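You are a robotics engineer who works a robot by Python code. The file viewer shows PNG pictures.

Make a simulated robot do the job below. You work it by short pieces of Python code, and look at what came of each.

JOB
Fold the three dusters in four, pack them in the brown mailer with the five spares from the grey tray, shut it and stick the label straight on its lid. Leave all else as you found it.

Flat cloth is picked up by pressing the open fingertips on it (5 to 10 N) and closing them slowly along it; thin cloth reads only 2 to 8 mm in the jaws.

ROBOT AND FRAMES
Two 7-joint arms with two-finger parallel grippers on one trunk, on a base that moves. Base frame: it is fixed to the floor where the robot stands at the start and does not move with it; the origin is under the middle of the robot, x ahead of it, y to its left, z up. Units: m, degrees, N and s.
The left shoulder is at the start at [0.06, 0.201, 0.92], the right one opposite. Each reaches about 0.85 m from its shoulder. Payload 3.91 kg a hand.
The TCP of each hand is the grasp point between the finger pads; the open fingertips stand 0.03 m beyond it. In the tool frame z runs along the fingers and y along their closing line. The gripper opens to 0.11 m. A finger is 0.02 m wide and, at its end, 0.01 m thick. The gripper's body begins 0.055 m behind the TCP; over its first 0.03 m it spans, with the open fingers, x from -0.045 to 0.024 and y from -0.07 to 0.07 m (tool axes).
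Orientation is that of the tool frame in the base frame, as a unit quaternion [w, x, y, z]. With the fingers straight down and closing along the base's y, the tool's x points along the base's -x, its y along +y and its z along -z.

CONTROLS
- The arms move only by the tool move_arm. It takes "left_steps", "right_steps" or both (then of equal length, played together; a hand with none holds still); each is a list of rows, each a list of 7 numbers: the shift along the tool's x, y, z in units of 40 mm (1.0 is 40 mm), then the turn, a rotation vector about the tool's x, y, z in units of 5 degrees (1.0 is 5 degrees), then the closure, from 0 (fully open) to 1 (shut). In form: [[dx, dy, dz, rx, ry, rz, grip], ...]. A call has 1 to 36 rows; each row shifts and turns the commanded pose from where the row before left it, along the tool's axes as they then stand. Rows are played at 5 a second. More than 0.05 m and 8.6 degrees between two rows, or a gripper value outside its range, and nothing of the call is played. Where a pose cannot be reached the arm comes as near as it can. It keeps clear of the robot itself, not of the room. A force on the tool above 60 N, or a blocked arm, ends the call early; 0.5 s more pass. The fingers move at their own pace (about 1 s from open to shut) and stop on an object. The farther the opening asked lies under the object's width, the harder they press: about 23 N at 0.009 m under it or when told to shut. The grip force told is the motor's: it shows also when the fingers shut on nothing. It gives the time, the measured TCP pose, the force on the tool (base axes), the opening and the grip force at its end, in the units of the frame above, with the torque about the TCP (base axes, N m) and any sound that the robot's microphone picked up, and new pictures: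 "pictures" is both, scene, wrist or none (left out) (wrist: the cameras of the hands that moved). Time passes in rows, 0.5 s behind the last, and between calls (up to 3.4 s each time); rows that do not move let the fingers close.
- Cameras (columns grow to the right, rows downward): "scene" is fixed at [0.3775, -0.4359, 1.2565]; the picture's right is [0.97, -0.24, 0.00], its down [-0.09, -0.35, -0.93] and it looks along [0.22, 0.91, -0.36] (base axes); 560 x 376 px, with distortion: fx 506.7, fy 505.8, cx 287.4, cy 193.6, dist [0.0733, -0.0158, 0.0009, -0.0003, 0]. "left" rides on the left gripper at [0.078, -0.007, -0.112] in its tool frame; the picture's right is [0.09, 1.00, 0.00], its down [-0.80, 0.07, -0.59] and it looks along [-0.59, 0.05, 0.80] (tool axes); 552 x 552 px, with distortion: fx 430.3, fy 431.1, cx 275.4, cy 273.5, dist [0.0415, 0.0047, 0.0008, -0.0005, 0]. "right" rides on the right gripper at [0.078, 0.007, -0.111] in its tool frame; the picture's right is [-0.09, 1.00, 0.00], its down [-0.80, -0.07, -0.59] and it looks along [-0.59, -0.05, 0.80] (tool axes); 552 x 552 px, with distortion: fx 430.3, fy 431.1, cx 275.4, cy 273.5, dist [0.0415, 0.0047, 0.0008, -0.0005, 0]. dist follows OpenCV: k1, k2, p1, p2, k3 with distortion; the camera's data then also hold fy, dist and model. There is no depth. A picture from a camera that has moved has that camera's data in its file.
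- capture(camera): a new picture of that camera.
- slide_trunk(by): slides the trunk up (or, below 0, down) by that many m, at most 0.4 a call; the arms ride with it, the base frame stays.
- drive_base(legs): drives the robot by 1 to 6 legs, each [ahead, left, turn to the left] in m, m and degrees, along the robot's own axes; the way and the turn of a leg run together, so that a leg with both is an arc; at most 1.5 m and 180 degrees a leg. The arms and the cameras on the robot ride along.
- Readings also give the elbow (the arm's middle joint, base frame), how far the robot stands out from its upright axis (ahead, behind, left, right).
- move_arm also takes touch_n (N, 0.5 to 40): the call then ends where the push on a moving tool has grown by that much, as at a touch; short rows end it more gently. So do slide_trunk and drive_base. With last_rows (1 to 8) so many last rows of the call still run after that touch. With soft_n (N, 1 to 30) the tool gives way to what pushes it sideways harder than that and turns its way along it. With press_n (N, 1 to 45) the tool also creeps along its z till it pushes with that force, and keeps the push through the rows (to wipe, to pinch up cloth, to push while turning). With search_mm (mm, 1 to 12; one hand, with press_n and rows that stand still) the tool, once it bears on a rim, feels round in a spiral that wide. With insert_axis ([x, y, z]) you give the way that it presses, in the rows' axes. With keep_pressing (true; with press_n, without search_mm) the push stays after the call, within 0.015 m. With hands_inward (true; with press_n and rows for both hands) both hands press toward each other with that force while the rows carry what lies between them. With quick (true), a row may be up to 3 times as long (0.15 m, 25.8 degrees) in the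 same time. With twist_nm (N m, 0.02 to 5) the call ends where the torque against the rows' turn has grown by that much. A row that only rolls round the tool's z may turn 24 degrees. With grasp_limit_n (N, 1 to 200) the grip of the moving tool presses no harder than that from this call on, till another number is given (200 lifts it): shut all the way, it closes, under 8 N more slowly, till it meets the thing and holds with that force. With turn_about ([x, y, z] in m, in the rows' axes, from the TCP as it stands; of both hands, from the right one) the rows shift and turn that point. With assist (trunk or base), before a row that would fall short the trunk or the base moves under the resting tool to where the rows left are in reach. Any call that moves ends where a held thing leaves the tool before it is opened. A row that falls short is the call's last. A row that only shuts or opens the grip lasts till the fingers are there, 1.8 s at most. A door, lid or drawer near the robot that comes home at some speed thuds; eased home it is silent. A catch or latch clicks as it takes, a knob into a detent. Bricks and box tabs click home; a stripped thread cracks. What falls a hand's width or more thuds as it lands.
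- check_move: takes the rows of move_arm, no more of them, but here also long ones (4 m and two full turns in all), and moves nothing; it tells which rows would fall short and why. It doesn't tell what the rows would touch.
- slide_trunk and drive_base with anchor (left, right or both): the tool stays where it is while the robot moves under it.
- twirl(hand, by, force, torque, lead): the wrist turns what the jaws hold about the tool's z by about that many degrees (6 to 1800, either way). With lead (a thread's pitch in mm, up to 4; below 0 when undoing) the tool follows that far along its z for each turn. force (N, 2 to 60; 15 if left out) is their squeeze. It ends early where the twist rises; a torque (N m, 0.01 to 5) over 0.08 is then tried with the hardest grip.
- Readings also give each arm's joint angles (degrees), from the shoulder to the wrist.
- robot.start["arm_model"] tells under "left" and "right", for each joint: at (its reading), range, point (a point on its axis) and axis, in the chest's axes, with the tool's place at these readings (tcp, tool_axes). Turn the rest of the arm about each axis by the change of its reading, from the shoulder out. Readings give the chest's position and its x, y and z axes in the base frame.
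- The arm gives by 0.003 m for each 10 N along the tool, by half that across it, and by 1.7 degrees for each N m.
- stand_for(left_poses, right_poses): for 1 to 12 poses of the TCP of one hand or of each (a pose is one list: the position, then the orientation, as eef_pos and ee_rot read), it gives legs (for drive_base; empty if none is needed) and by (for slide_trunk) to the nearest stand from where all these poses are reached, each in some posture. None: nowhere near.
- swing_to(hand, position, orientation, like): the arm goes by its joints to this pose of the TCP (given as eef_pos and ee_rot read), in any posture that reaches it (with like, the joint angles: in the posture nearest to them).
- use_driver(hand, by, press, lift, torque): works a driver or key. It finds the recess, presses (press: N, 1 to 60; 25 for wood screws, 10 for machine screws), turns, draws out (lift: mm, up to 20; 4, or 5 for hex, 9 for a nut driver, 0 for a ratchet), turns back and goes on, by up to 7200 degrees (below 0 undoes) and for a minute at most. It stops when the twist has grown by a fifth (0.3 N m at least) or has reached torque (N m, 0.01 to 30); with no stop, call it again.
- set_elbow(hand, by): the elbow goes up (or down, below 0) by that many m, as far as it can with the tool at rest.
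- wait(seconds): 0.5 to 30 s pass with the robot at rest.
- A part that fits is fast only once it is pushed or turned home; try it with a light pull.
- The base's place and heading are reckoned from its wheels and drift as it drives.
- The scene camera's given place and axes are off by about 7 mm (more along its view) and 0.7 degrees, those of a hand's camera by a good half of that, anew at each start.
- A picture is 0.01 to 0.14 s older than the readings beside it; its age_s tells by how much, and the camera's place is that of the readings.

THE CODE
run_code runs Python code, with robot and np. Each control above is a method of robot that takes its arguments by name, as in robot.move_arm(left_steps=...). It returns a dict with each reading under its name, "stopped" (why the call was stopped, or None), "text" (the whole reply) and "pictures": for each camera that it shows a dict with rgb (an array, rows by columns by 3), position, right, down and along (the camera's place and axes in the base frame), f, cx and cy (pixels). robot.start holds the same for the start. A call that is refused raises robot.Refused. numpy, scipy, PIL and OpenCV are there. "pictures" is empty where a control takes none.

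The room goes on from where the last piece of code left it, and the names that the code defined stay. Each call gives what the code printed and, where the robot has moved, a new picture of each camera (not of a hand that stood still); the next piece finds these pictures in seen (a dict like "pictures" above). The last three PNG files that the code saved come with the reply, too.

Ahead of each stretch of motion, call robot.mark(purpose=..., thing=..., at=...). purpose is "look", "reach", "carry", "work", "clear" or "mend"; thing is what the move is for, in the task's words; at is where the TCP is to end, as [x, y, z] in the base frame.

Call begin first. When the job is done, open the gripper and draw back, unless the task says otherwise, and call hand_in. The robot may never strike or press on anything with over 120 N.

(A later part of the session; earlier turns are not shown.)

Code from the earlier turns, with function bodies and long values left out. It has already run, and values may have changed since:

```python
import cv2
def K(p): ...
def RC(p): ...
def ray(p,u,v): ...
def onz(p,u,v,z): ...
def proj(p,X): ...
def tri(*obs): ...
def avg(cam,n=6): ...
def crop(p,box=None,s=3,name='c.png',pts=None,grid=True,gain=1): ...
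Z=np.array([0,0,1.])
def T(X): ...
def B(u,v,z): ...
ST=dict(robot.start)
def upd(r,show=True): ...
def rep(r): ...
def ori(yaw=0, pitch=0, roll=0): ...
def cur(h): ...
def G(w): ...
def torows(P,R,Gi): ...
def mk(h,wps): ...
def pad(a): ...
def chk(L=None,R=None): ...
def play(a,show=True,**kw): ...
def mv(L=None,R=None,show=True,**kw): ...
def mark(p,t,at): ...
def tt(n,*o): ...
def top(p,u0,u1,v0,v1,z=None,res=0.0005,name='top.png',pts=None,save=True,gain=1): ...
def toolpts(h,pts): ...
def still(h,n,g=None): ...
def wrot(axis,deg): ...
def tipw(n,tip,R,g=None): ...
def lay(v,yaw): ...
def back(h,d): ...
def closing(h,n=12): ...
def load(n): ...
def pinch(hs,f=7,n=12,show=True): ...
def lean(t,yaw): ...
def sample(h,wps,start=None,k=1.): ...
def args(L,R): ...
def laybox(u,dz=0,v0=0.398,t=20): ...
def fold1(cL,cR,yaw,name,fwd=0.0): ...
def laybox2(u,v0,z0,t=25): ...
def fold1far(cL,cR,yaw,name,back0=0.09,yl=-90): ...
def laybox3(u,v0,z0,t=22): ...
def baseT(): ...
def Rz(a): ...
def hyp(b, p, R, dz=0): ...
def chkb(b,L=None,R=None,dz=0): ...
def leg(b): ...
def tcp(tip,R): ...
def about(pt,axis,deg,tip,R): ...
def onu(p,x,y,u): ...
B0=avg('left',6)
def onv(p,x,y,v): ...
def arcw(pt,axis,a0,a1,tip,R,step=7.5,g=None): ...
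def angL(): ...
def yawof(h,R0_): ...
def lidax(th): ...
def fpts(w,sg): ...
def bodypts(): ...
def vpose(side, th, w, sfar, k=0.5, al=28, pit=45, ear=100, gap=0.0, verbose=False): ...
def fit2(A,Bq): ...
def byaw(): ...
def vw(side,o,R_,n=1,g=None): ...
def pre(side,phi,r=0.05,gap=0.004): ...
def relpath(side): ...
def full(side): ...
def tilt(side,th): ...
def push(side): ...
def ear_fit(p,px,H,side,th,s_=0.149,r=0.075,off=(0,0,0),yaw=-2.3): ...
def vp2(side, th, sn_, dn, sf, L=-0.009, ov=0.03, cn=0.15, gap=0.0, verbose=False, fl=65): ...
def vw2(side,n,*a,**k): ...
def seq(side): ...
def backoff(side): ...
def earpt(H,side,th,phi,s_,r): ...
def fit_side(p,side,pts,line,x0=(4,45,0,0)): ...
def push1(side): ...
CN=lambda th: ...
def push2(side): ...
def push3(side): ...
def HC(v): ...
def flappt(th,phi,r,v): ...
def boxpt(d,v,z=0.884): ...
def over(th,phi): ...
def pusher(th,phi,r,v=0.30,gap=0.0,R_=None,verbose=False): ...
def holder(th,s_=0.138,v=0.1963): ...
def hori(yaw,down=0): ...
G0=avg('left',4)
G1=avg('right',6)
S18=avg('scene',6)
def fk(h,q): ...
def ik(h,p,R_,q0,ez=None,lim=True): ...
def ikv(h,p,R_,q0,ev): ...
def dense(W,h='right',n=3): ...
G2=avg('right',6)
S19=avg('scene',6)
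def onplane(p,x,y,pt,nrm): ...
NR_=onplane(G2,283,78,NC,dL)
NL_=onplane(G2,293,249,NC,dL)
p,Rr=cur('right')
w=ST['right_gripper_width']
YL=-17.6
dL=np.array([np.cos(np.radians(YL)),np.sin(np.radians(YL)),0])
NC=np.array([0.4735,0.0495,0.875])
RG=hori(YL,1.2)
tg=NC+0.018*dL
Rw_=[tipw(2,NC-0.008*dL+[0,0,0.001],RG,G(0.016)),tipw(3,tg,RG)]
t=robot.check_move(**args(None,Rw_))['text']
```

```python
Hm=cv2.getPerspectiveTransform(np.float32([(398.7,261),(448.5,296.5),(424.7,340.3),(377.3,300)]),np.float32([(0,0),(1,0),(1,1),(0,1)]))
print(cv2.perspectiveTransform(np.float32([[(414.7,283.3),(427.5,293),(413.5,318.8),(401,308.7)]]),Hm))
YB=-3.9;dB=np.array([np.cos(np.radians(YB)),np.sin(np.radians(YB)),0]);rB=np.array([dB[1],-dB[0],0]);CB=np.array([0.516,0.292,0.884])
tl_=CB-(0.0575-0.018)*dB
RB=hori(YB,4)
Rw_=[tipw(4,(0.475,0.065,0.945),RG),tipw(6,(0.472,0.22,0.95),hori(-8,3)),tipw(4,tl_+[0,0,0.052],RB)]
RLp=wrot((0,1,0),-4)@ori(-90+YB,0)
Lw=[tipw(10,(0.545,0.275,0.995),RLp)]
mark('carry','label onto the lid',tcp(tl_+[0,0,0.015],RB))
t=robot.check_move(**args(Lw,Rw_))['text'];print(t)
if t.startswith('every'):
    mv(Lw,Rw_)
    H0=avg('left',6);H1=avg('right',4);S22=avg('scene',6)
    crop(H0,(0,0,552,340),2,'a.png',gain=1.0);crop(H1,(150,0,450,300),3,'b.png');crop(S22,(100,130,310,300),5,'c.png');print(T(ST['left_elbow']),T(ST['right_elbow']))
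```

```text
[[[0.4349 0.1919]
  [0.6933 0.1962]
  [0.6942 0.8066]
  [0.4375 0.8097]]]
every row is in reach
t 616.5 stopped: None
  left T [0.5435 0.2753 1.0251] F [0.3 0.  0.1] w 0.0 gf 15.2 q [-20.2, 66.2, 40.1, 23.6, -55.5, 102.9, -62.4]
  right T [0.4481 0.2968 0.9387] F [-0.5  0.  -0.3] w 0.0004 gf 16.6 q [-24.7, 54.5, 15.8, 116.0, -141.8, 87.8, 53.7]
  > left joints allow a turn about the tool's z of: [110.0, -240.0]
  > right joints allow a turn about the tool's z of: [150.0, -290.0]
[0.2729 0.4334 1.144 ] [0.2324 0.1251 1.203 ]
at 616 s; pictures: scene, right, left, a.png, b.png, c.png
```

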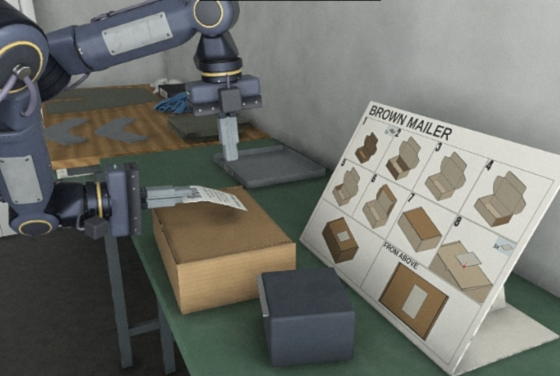

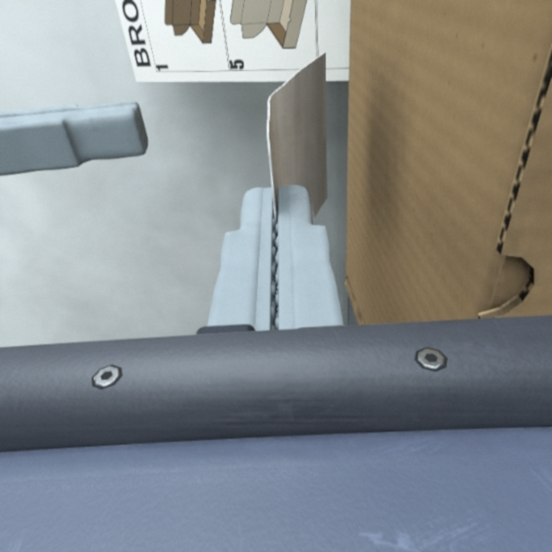

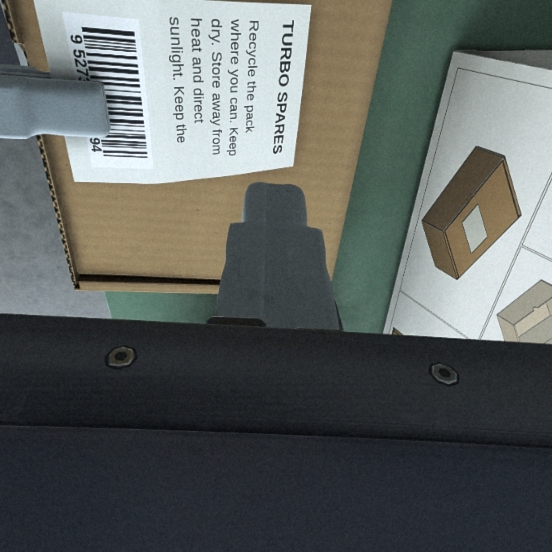

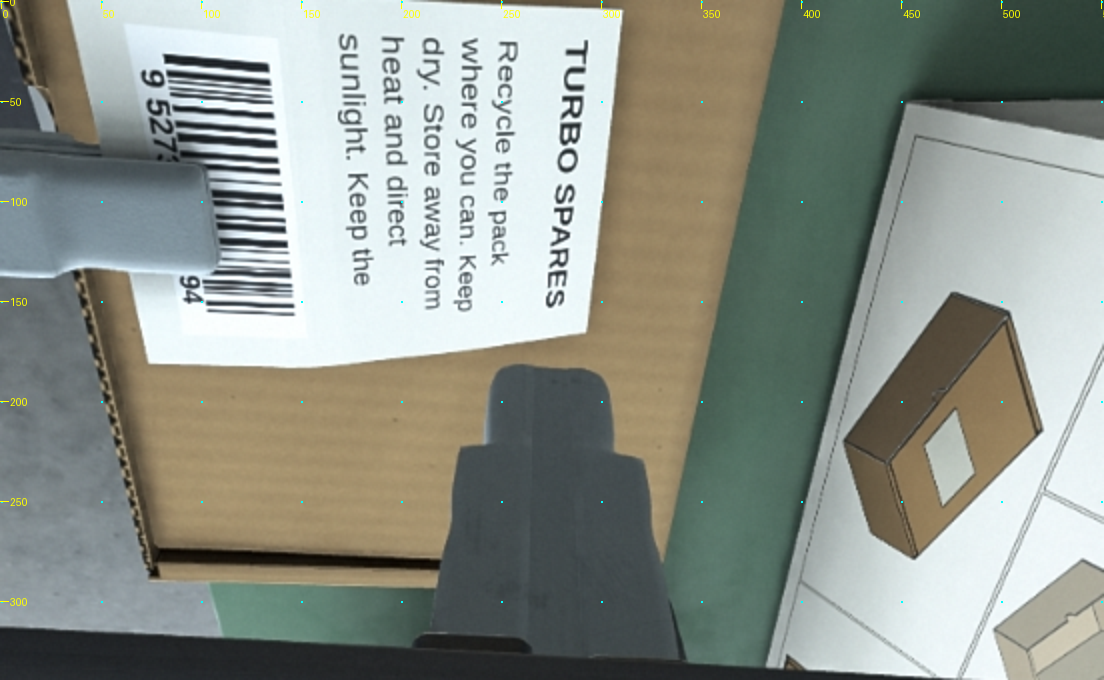

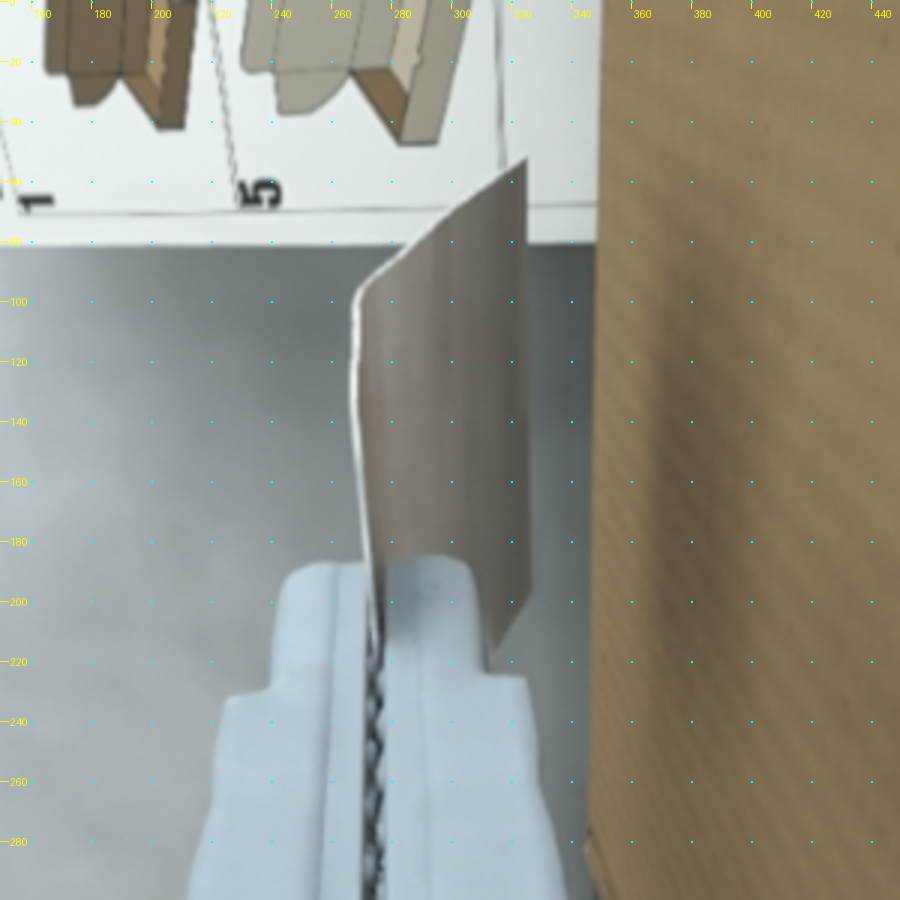

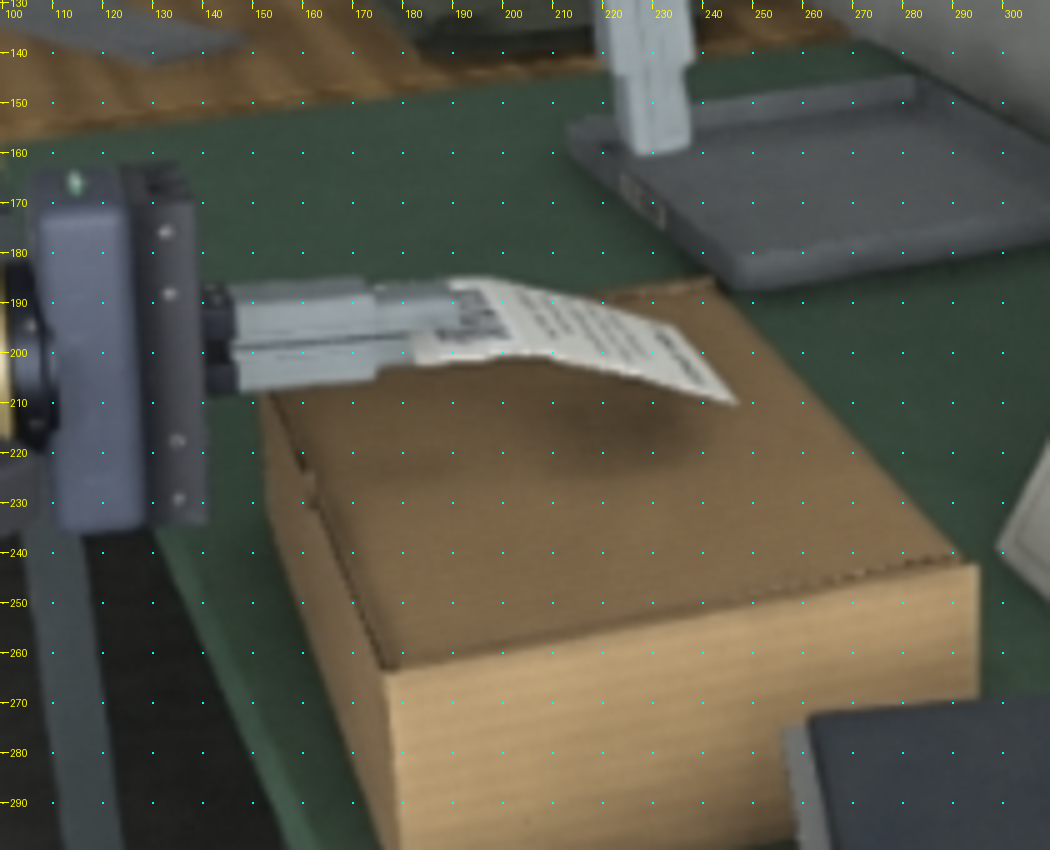

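```python
crop(H0,(410,135,530,290),7,'a.png')
crop(B0,(295,45,345,135),11,'b.png')
top(H0,0.40,0.64,0.13,0.36,z=0.884,res=0.00025,name='c.png')
```

```text
at 616 s; pictures: a.png, b.png, c.png
```

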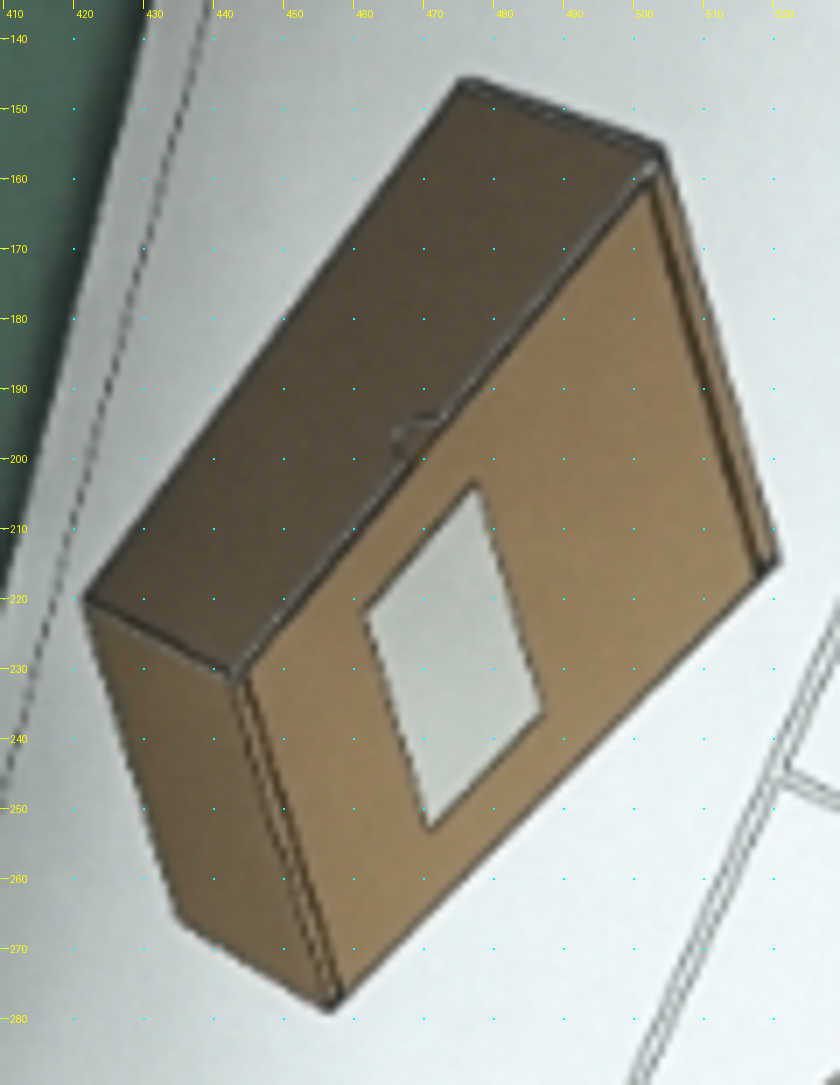

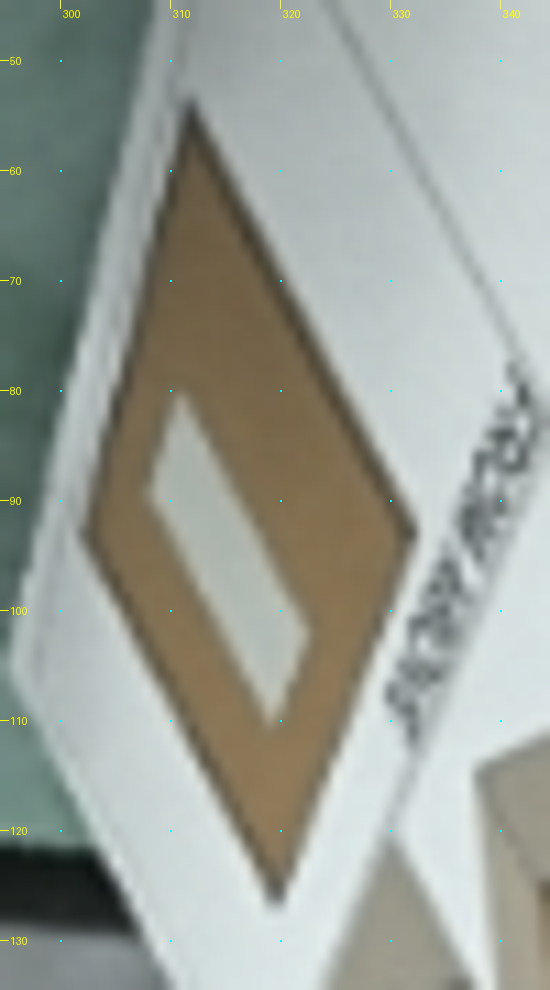

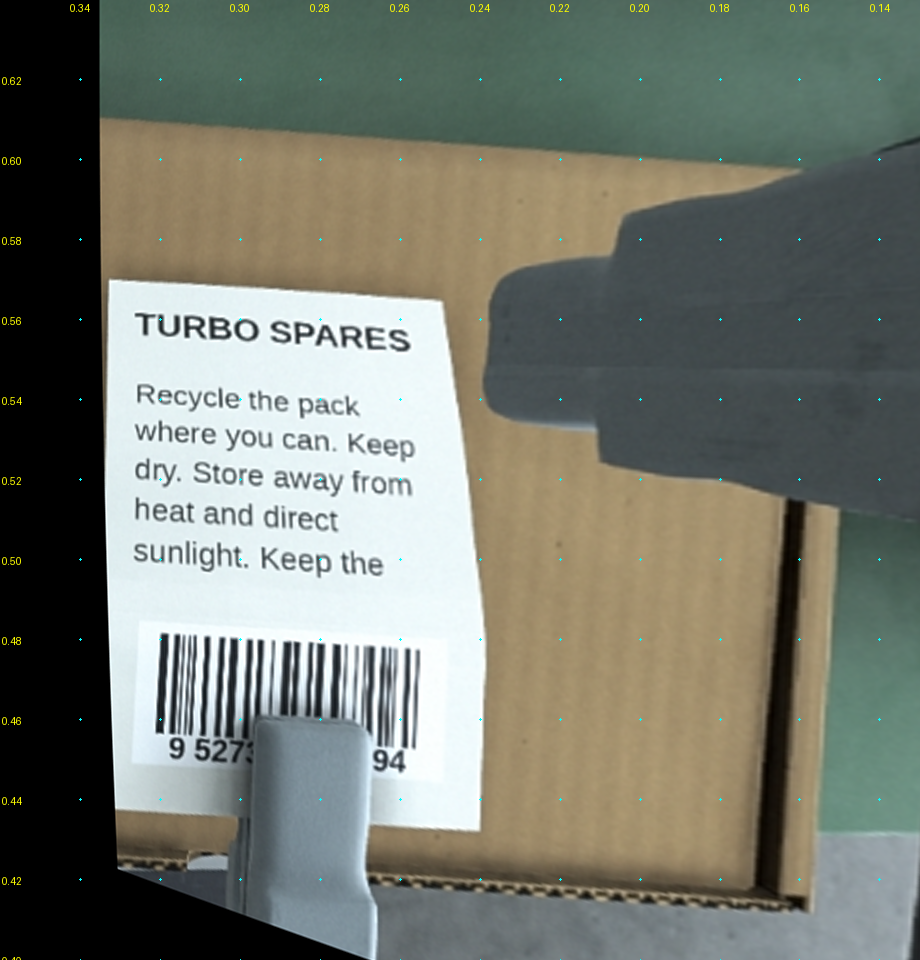

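```python
Hm=cv2.getPerspectiveTransform(np.float32([(521,214.7),(456.5,279.3),(442.5,231.3),(504,155)]),np.float32([(0,0),(1,0),(1,1),(0,1)]))
print(cv2.perspectiveTransform(np.float32([[(487.3,236),(470.7,253.3),(461.3,221.5),(477.5,203)]]),Hm))
Hm=cv2.getPerspectiveTransform(np.float32([(332.7,93),(319.7,127.3),(301.7,92.7),(311.8,53)]),np.float32([(0,0),(1,0),(1,1),(0,1)]))
print(cv2.perspectiveTransform(np.float32([[(322.7,102),(319,110.7),(307.7,88.7),(310.8,79.7)]]),Hm))
p,Rr=cur('right');tipR=p+0.03*Rr[:,2];print('tip',tipR)
ang=lambda a,b_:np.degrees(np.arctan2(b_[0]-a[0],-(b_[1]-a[1])))
nr=onplane(H0,74,181.5,tipR,Rr[:,1]);nl=onplane(H0,33.5,2,tipR,Rr[:,1]);print('near right',nr,'edge yaw',ang(nl,nr))
for z in (0.900,0.904,0.908):
    fl=T(onz(H0,310.5,4.5,z));fr=T(onz(H0,292.5,166,z));print(z,fl,fr,np.linalg.norm(fl-fr),ang(fl,fr))
print('far right by right cam',onplane(H1,325,52,fr,dB))
f0=T(onz(H0,2.5,2,0.884));FRo=T(onz(H0,74,289,0.884));b0=T(onz(H0,391.5,2,0.884));b1_=T(onz(H0,332,280,0.884))
print('front',FRo,ang(f0,FRo),'back',b0,ang(b0,b1_),'notch',T(onz(H0,18,43,0.884)))
print('label near-right corner in box frame: from right outer wall',(FRo-nr)@rB,'from front',(nr-FRo)@dB,'| far right from right wall',(FRo-T(onz(H0,292.5,166,0.904)))@rB,'depth',(b1_-FRo)@dB)
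```

```text
[[[0.4269 0.1794]
  [0.6959 0.1795]
  [0.6983 0.8057]
  [0.4303 0.7945]]]
[[[0.439  0.195 ]
  [0.7133 0.2154]
  [0.7078 0.8212]
  [0.4478 0.7998]]]
tip [0.4779 0.2947 0.9368]
near right [0.4543 0.2643 0.938 ] edge yaw -3.504875174405176
0.9 [0.5678 0.3341 0.9   ] [0.5629 0.2561 0.9   ] 0.07819541663513416 -3.5900985698481493
0.904 [0.5672 0.3345 0.904 ] [0.5624 0.2577 0.904 ] 0.07687175321346443 -3.5900985698482426
0.908 [0.5667 0.3348 0.908 ] [0.5619 0.2594 0.908 ] 0.0755480897917948 -3.5900985698481653
far right by right cam [0.5614 0.2514 0.9044]
front [0.412  0.1581 0.884 ] -3.948212337664162 back [0.6107 0.3342 0.884 ] -4.058845974543399 notch [0.4249 0.3131 0.884 ]
label near-right corner in box frame: from right outer wall 0.10886500921217032 from front 0.03505996532549137 | far right from right wall 0.1096477862418451 depth 0.18578929542228265
at 616 s; pictures: none, as the robot has not moved
```

```python
YB=-4.3;dB=np.array([np.cos(np.radians(-4.0)),np.sin(np.radians(-4.0)),0]);rB=np.array([dB[1],-dB[0],0])
t0=tipR+0.0215*rB+0.001*dB;t0[2]=0   # tip's place with the label flat
def tz(dd,z): return t0+dd*dB+[0,0,z]
PC=t0+(0.115-0.018-0.020)*dB;print(t0,PC)
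Rw_=[tipw(3,tz(0.007,0.926),hori(YB,4)),tipw(2,tz(0.007,0.9155),hori(YB,4.5)),tipw(2,tz(0.004,0.906),hori(YB,6.5)),tipw(3,tz(0.002,0.8985),hori(YB,9))]
Lw=[tipw(5,PC+[0,0,0.965],RLp),tipw(5,PC+[0,0,0.915],RLp)]
mark('carry','label onto the lid',Rw_[-1][1])
t=robot.check_move(**args(Lw,Rw_))['text'];print(t)
if t.startswith('every'):
    mv(Lw,Rw_,touch_n=5)
    H2=avg('left',6);H3=avg('right',4);S23=avg('scene',6)
    top(H2,0.40,0.64,0.13,0.36,z=0.8845,res=0.00025,name='a.png');crop(H3,(150,0,450,300),3,'b.png');crop(S23,(100,130,310,300),5,'c.png')
```

```text
[0.4774 0.2732 0.    ] [0.5542 0.2679 0.    ]
every row is in reach
t 620.6 stopped: None
  left T [0.5523 0.2674 0.9444] F [0.1 0.4 0.1] w 0.0 gf 15.0 q [-15.1, 68.7, 38.8, 35.1, -54.6, 92.0, -57.3]
  right T [0.4496 0.2751 0.9034] F [-0.6 -0.1 -0.2] w 0.0004 gf 16.5 q [-21.5, 55.4, 14.7, 117.7, -142.1, 84.2, 55.2]
  > left joints allow a turn about the tool's z of: [110.0, -230.0]
  > right joints allow a turn about the tool's z of: [150.0, -300.0]
at 621 s; pictures: scene, right, left, a.png, b.png, c.png
```

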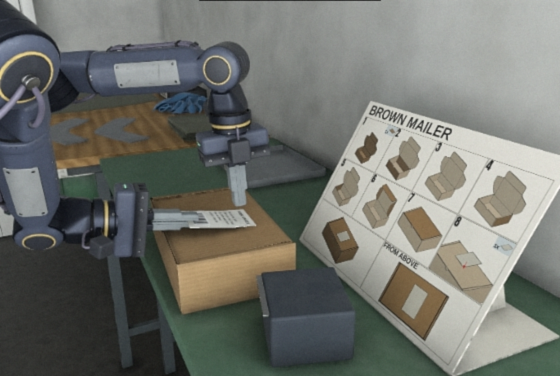

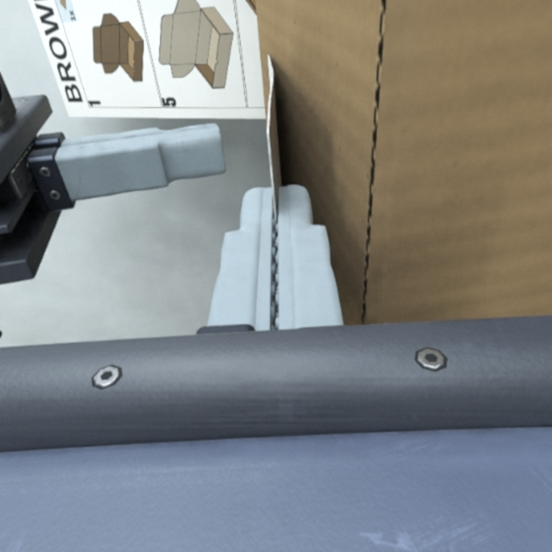

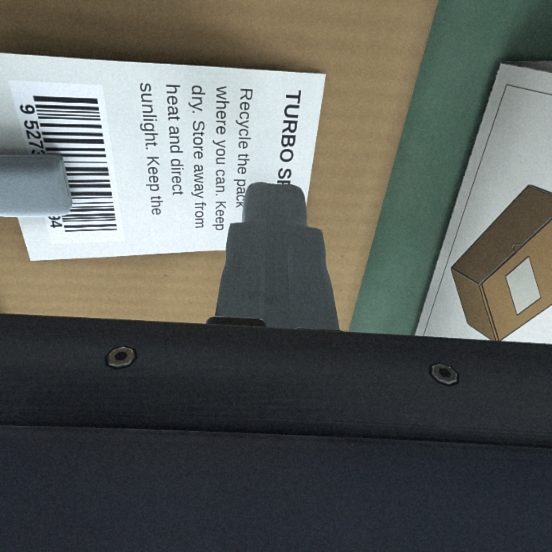

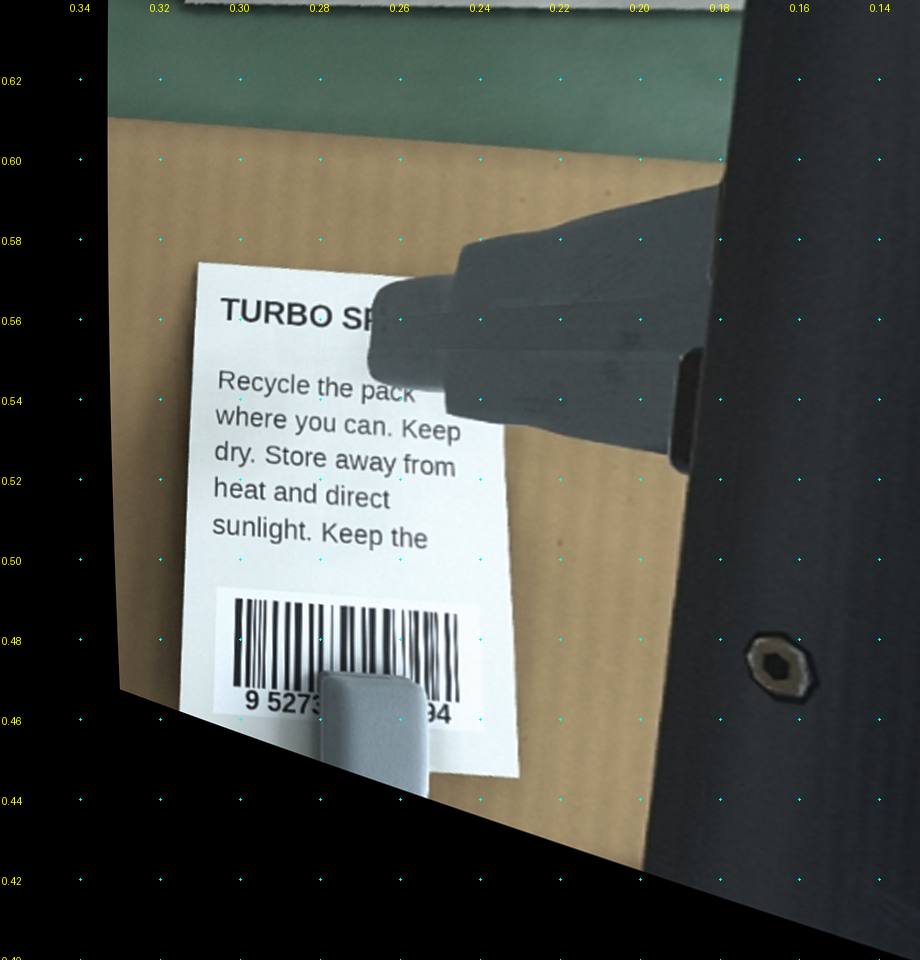

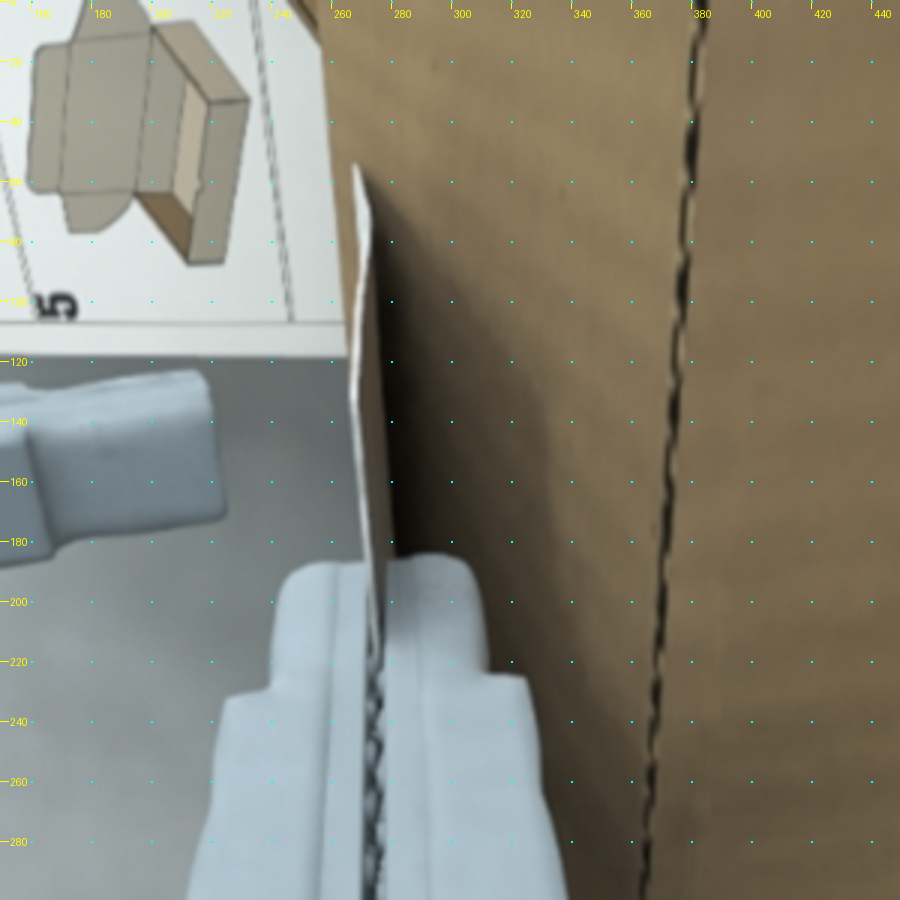

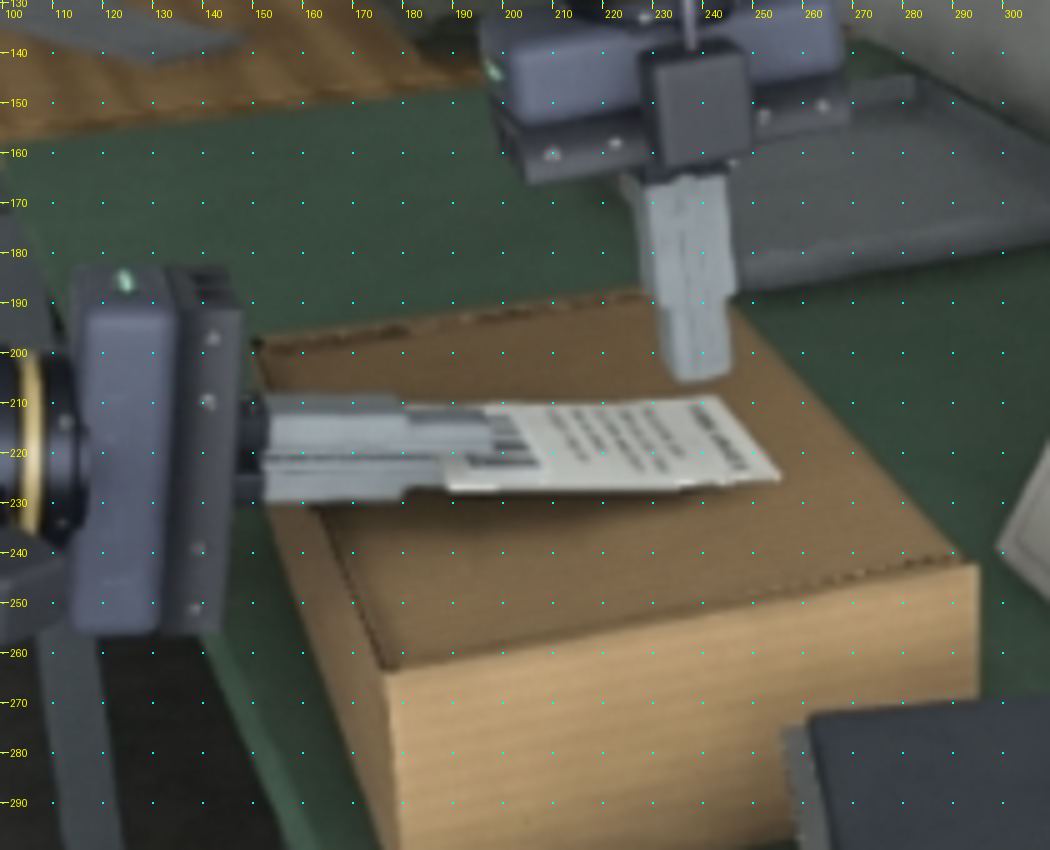

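```python
mark('work','label on the lid',PC+[0,0,0.914])
mv(L=[tipw(3,PC+[0,0,0.892],RLp)],show=False)
mv(L=[tipw(5,PC+[0,0,0.878],RLp)],touch_n=5)
mv(L=[(4,None,None,None)],press_n=8,keep_pressing=True)
print('tip z',cur('left')[0][2]-0.03)
pR,RR_=cur('right')
mark('clear','label',pR-0.06*dB+[0,0,0.02])
mv(R=[(1,pR+[0,0,0.002],None,G(0.005))],show=False)
mv(R=[(4,pR-0.028*dB+[0,0,0.005],None,None)],touch_n=5)
H4=avg('left',4);H5=avg('right',4);S24=avg('scene',6)
top(H4,0.40,0.64,0.13,0.36,z=0.8845,res=0.00025,name='a.png');crop(H5,(150,0,450,300),3,'b.png');crop(S24,(100,130,310,300),5,'c.png')
```

```text
t 623.1 stopped: stopped in row 5 (left hand): the force on the tool changed by as much as was asked; the commanded pose now lies on the row's line, as far along as the tool got
  left T [0.5527 0.2674 0.9156] F [0.3 0.3 0.6] w 0.0 gf 14.9 q [-12.5, 69.6, 40.2, 39.7, -56.5, 88.1, -55.1]
  right T [0.4497 0.2752 0.9034] F [-0.2 -0.1 -0.5] w 0.0004 gf 16.7 q [-21.5, 55.4, 14.8, 117.7, -142.1, 84.2, 55.2]
  > left joints allow a turn about the tool's z of: [120.0, -240.0]
  > stopped in row 5 (left hand): the force on the tool changed by as much as was asked; the commanded pose now lies on the row's line, as far along as the tool got
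t 624.1 stopped: None
  left T [0.5526 0.2675 0.9153] F [-0.5 -0.3  7.9] w 0.0 gf 14.9 q [-12.4, 69.6, 40.2, 39.8, -56.4, 87.8, -55.1]
  right T [0.4497 0.2752 0.9033] F [ 0.2 -0.  -0.4] w 0.0004 gf 16.9 q [-21.4, 55.5, 14.7, 117.6, -142.2, 84.2, 55.3]
  > left joints allow a turn about the tool's z of: [120.0, -240.0]
tip z 0.8853
t 626.4 stopped: None
  left T [0.5526 0.2675 0.9153] F [-0.5 -0.2  7.6] w 0.0 gf 15.1 q [-12.5, 69.6, 40.2, 39.8, -56.4, 87.8, -55.1]
  right T [0.4216 0.277  0.9083] F [-0.4 -0.1 -0.3] w 0.0047 gf 0.0 q [-23.4, 54.5, 16.2, 121.9, -139.4, 87.8, 56.6]
  > right joints allow a turn about the tool's z of: [150.0, -300.0]
at 626 s; pictures: scene, right, left, a.png, b.png, c.png
```

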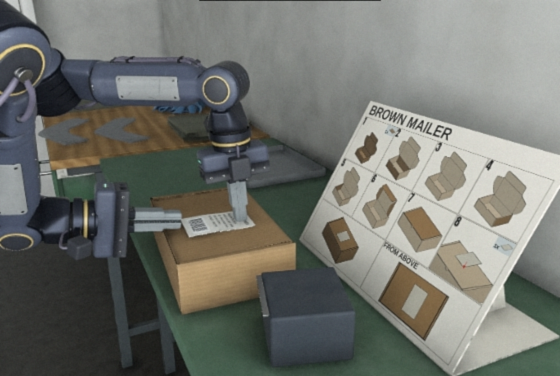

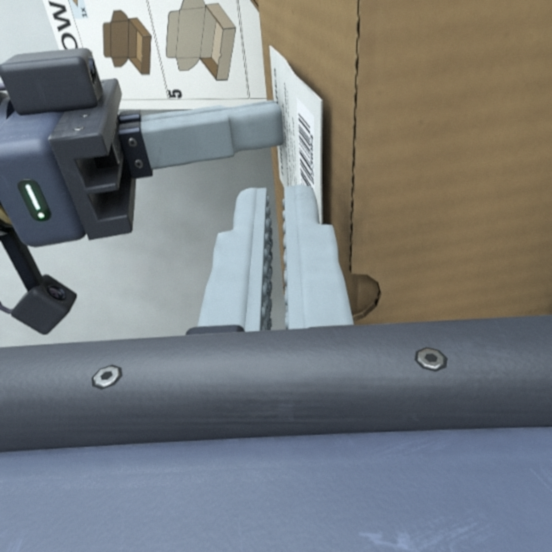

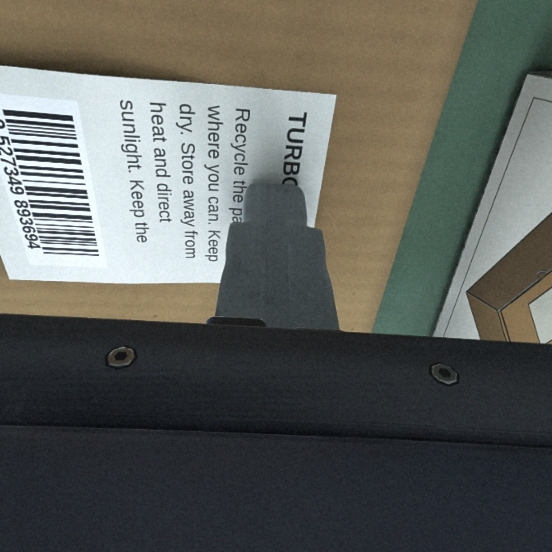

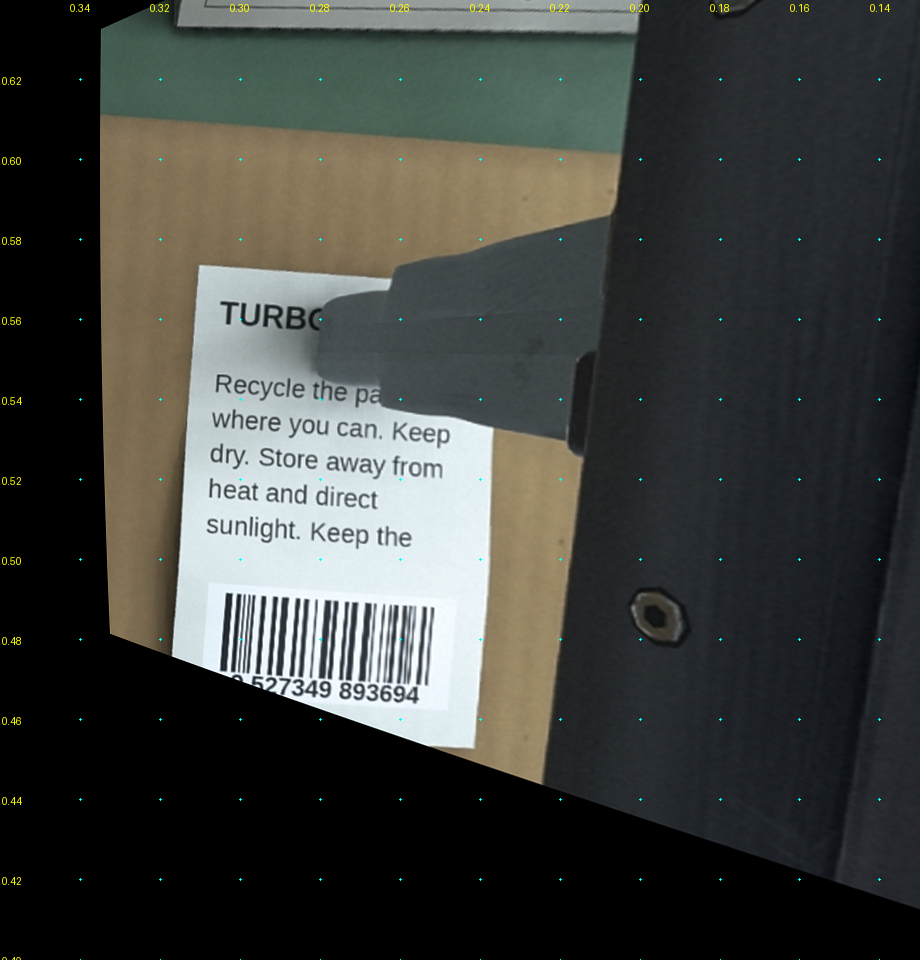

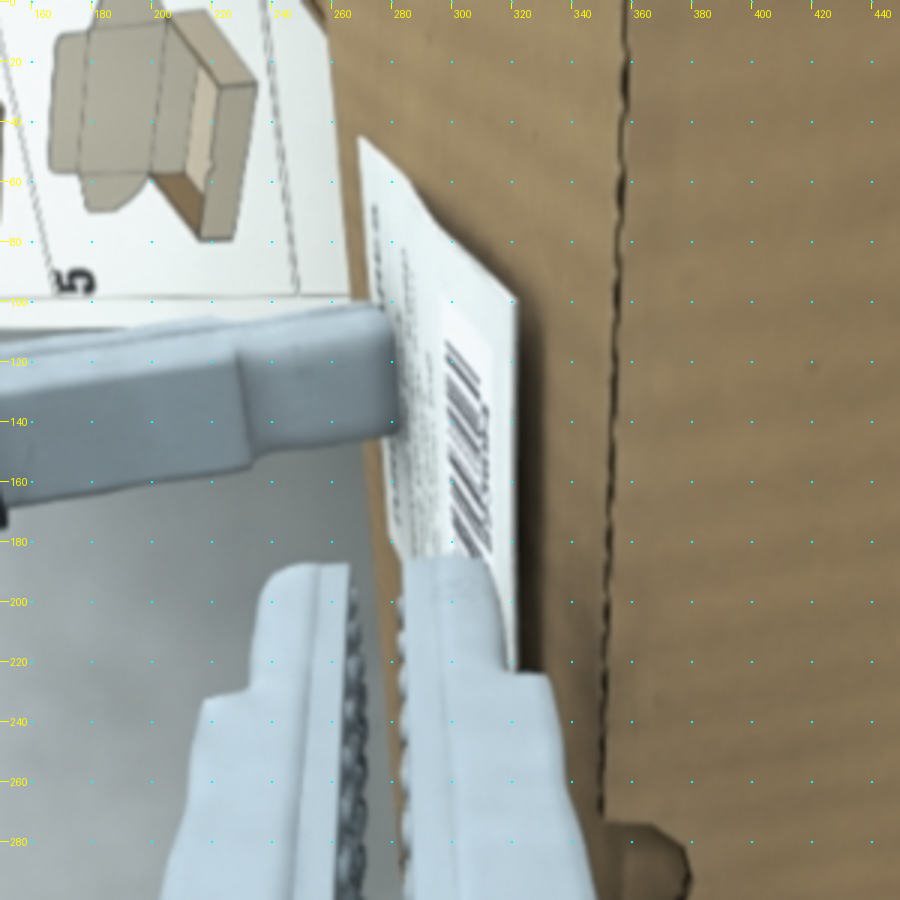

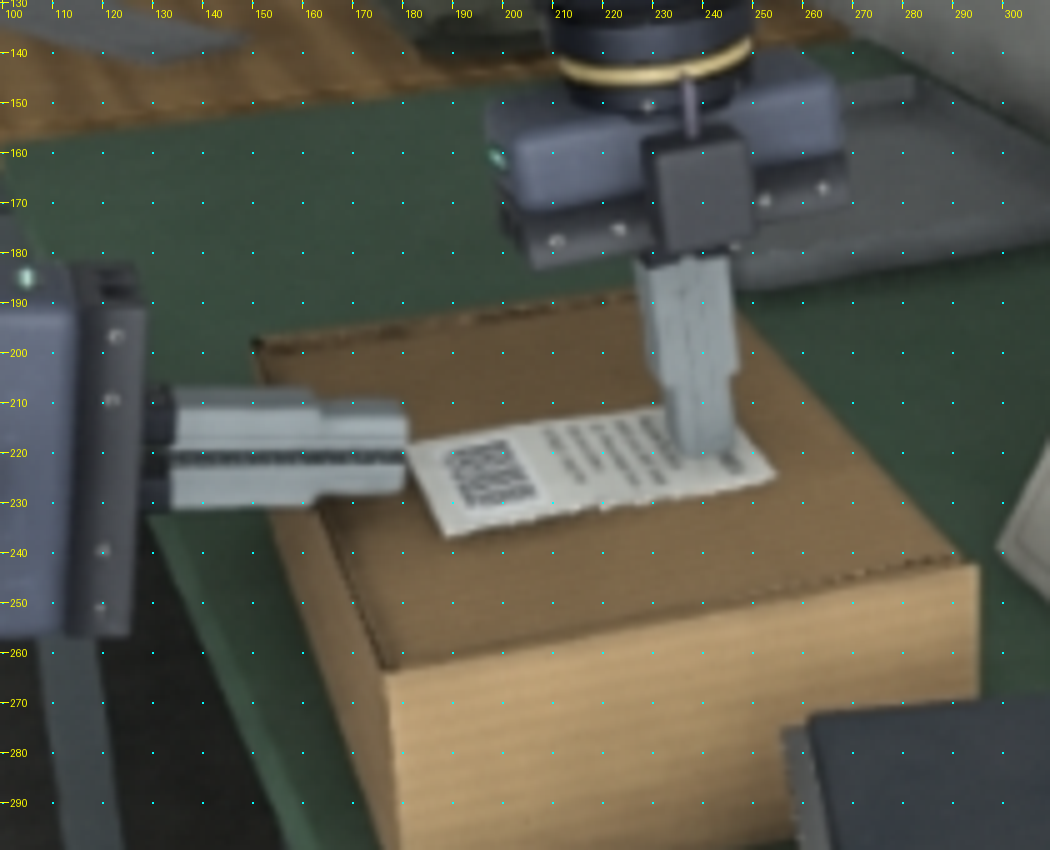

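```python
PM=PC-0.038*dB;PN=PC-0.077*dB
mark('work','label on the lid',PM+[0,0,0.915])
Lw=[tipw(2,PC+[0,0,0.897],RLp),tipw(3,(PC+PM)/2+[0,0,0.901],RLp),tipw(3,PM+[0,0,0.892],RLp)]
Rw_=[tipw(2,(0.435,0.265,0.925),hori(-6,12)),tipw(6,(0.41,0.13,0.985),hori(-14,25),G(0.07))]
t=robot.check_move(**args(Lw,Rw_))['text'];print(t)
if t.startswith('every'):
    mv(Lw,Rw_,show=False)
    mv(L=[(6,None,None,None)],press_n=8);print('tip z',cur('left')[0][2]-0.03)
    mark('work','label on the lid',PN+[0,0,0.915])
    mv(L=[tipw(2,PM+[0,0,0.896],RLp),tipw(2,(PN+PM)/2+[0,0,0.90],RLp),tipw(3,PN+[0,0,0.891],RLp)],show=False)
    mv(L=[(6,None,None,None)],press_n=8);print('tip z',cur('left')[0][2]-0.03)
    H6=avg('left',4);H7=avg('right',4);S25=avg('scene',6)
    crop(H6,(0,0,552,340),2,'a.png');crop(H7,(0,0,552,340),2,'b.png');crop(S25,(140,170,310,280),7,'c.png')
```

```text
every row is in reach
t 629.9 stopped: None
  left T [0.514  0.2706 0.9143] F [0.1 0.9 8.1] w 0.0 gf 15.2 q [-9.4, 63.3, 40.1, 54.9, -54.9, 83.8, -47.9]
  right T [0.3835 0.1365 0.9972] F [-0.5 -0.1 -0.1] w 0.0701 gf 0.0 q [-10.7, 15.4, 21.5, 132.7, -113.8, 59.1, 34.9]
  > left joints allow a turn about the tool's z of: [130.0, -260.0]
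tip z 0.8843
t 633.0 stopped: None
  left T [0.4761 0.2736 0.9133] F [-2.7  2.   8.2] w 0.0 gf 14.8 q [-7.2, 58.2, 40.4, 66.7, -53.0, 80.2, -42.4]
  right T [0.3836 0.1366 0.9973] F [-0.2 -0.1 -0.3] w 0.0701 gf 0.0 q [-10.7, 15.5, 21.5, 132.7, -113.8, 59.1, 34.9]
  > left joints allow a turn about the tool's z of: [130.0, -270.0]
tip z 0.8833
at 633 s; pictures: scene, right, left, a.png, b.png, c.png
```

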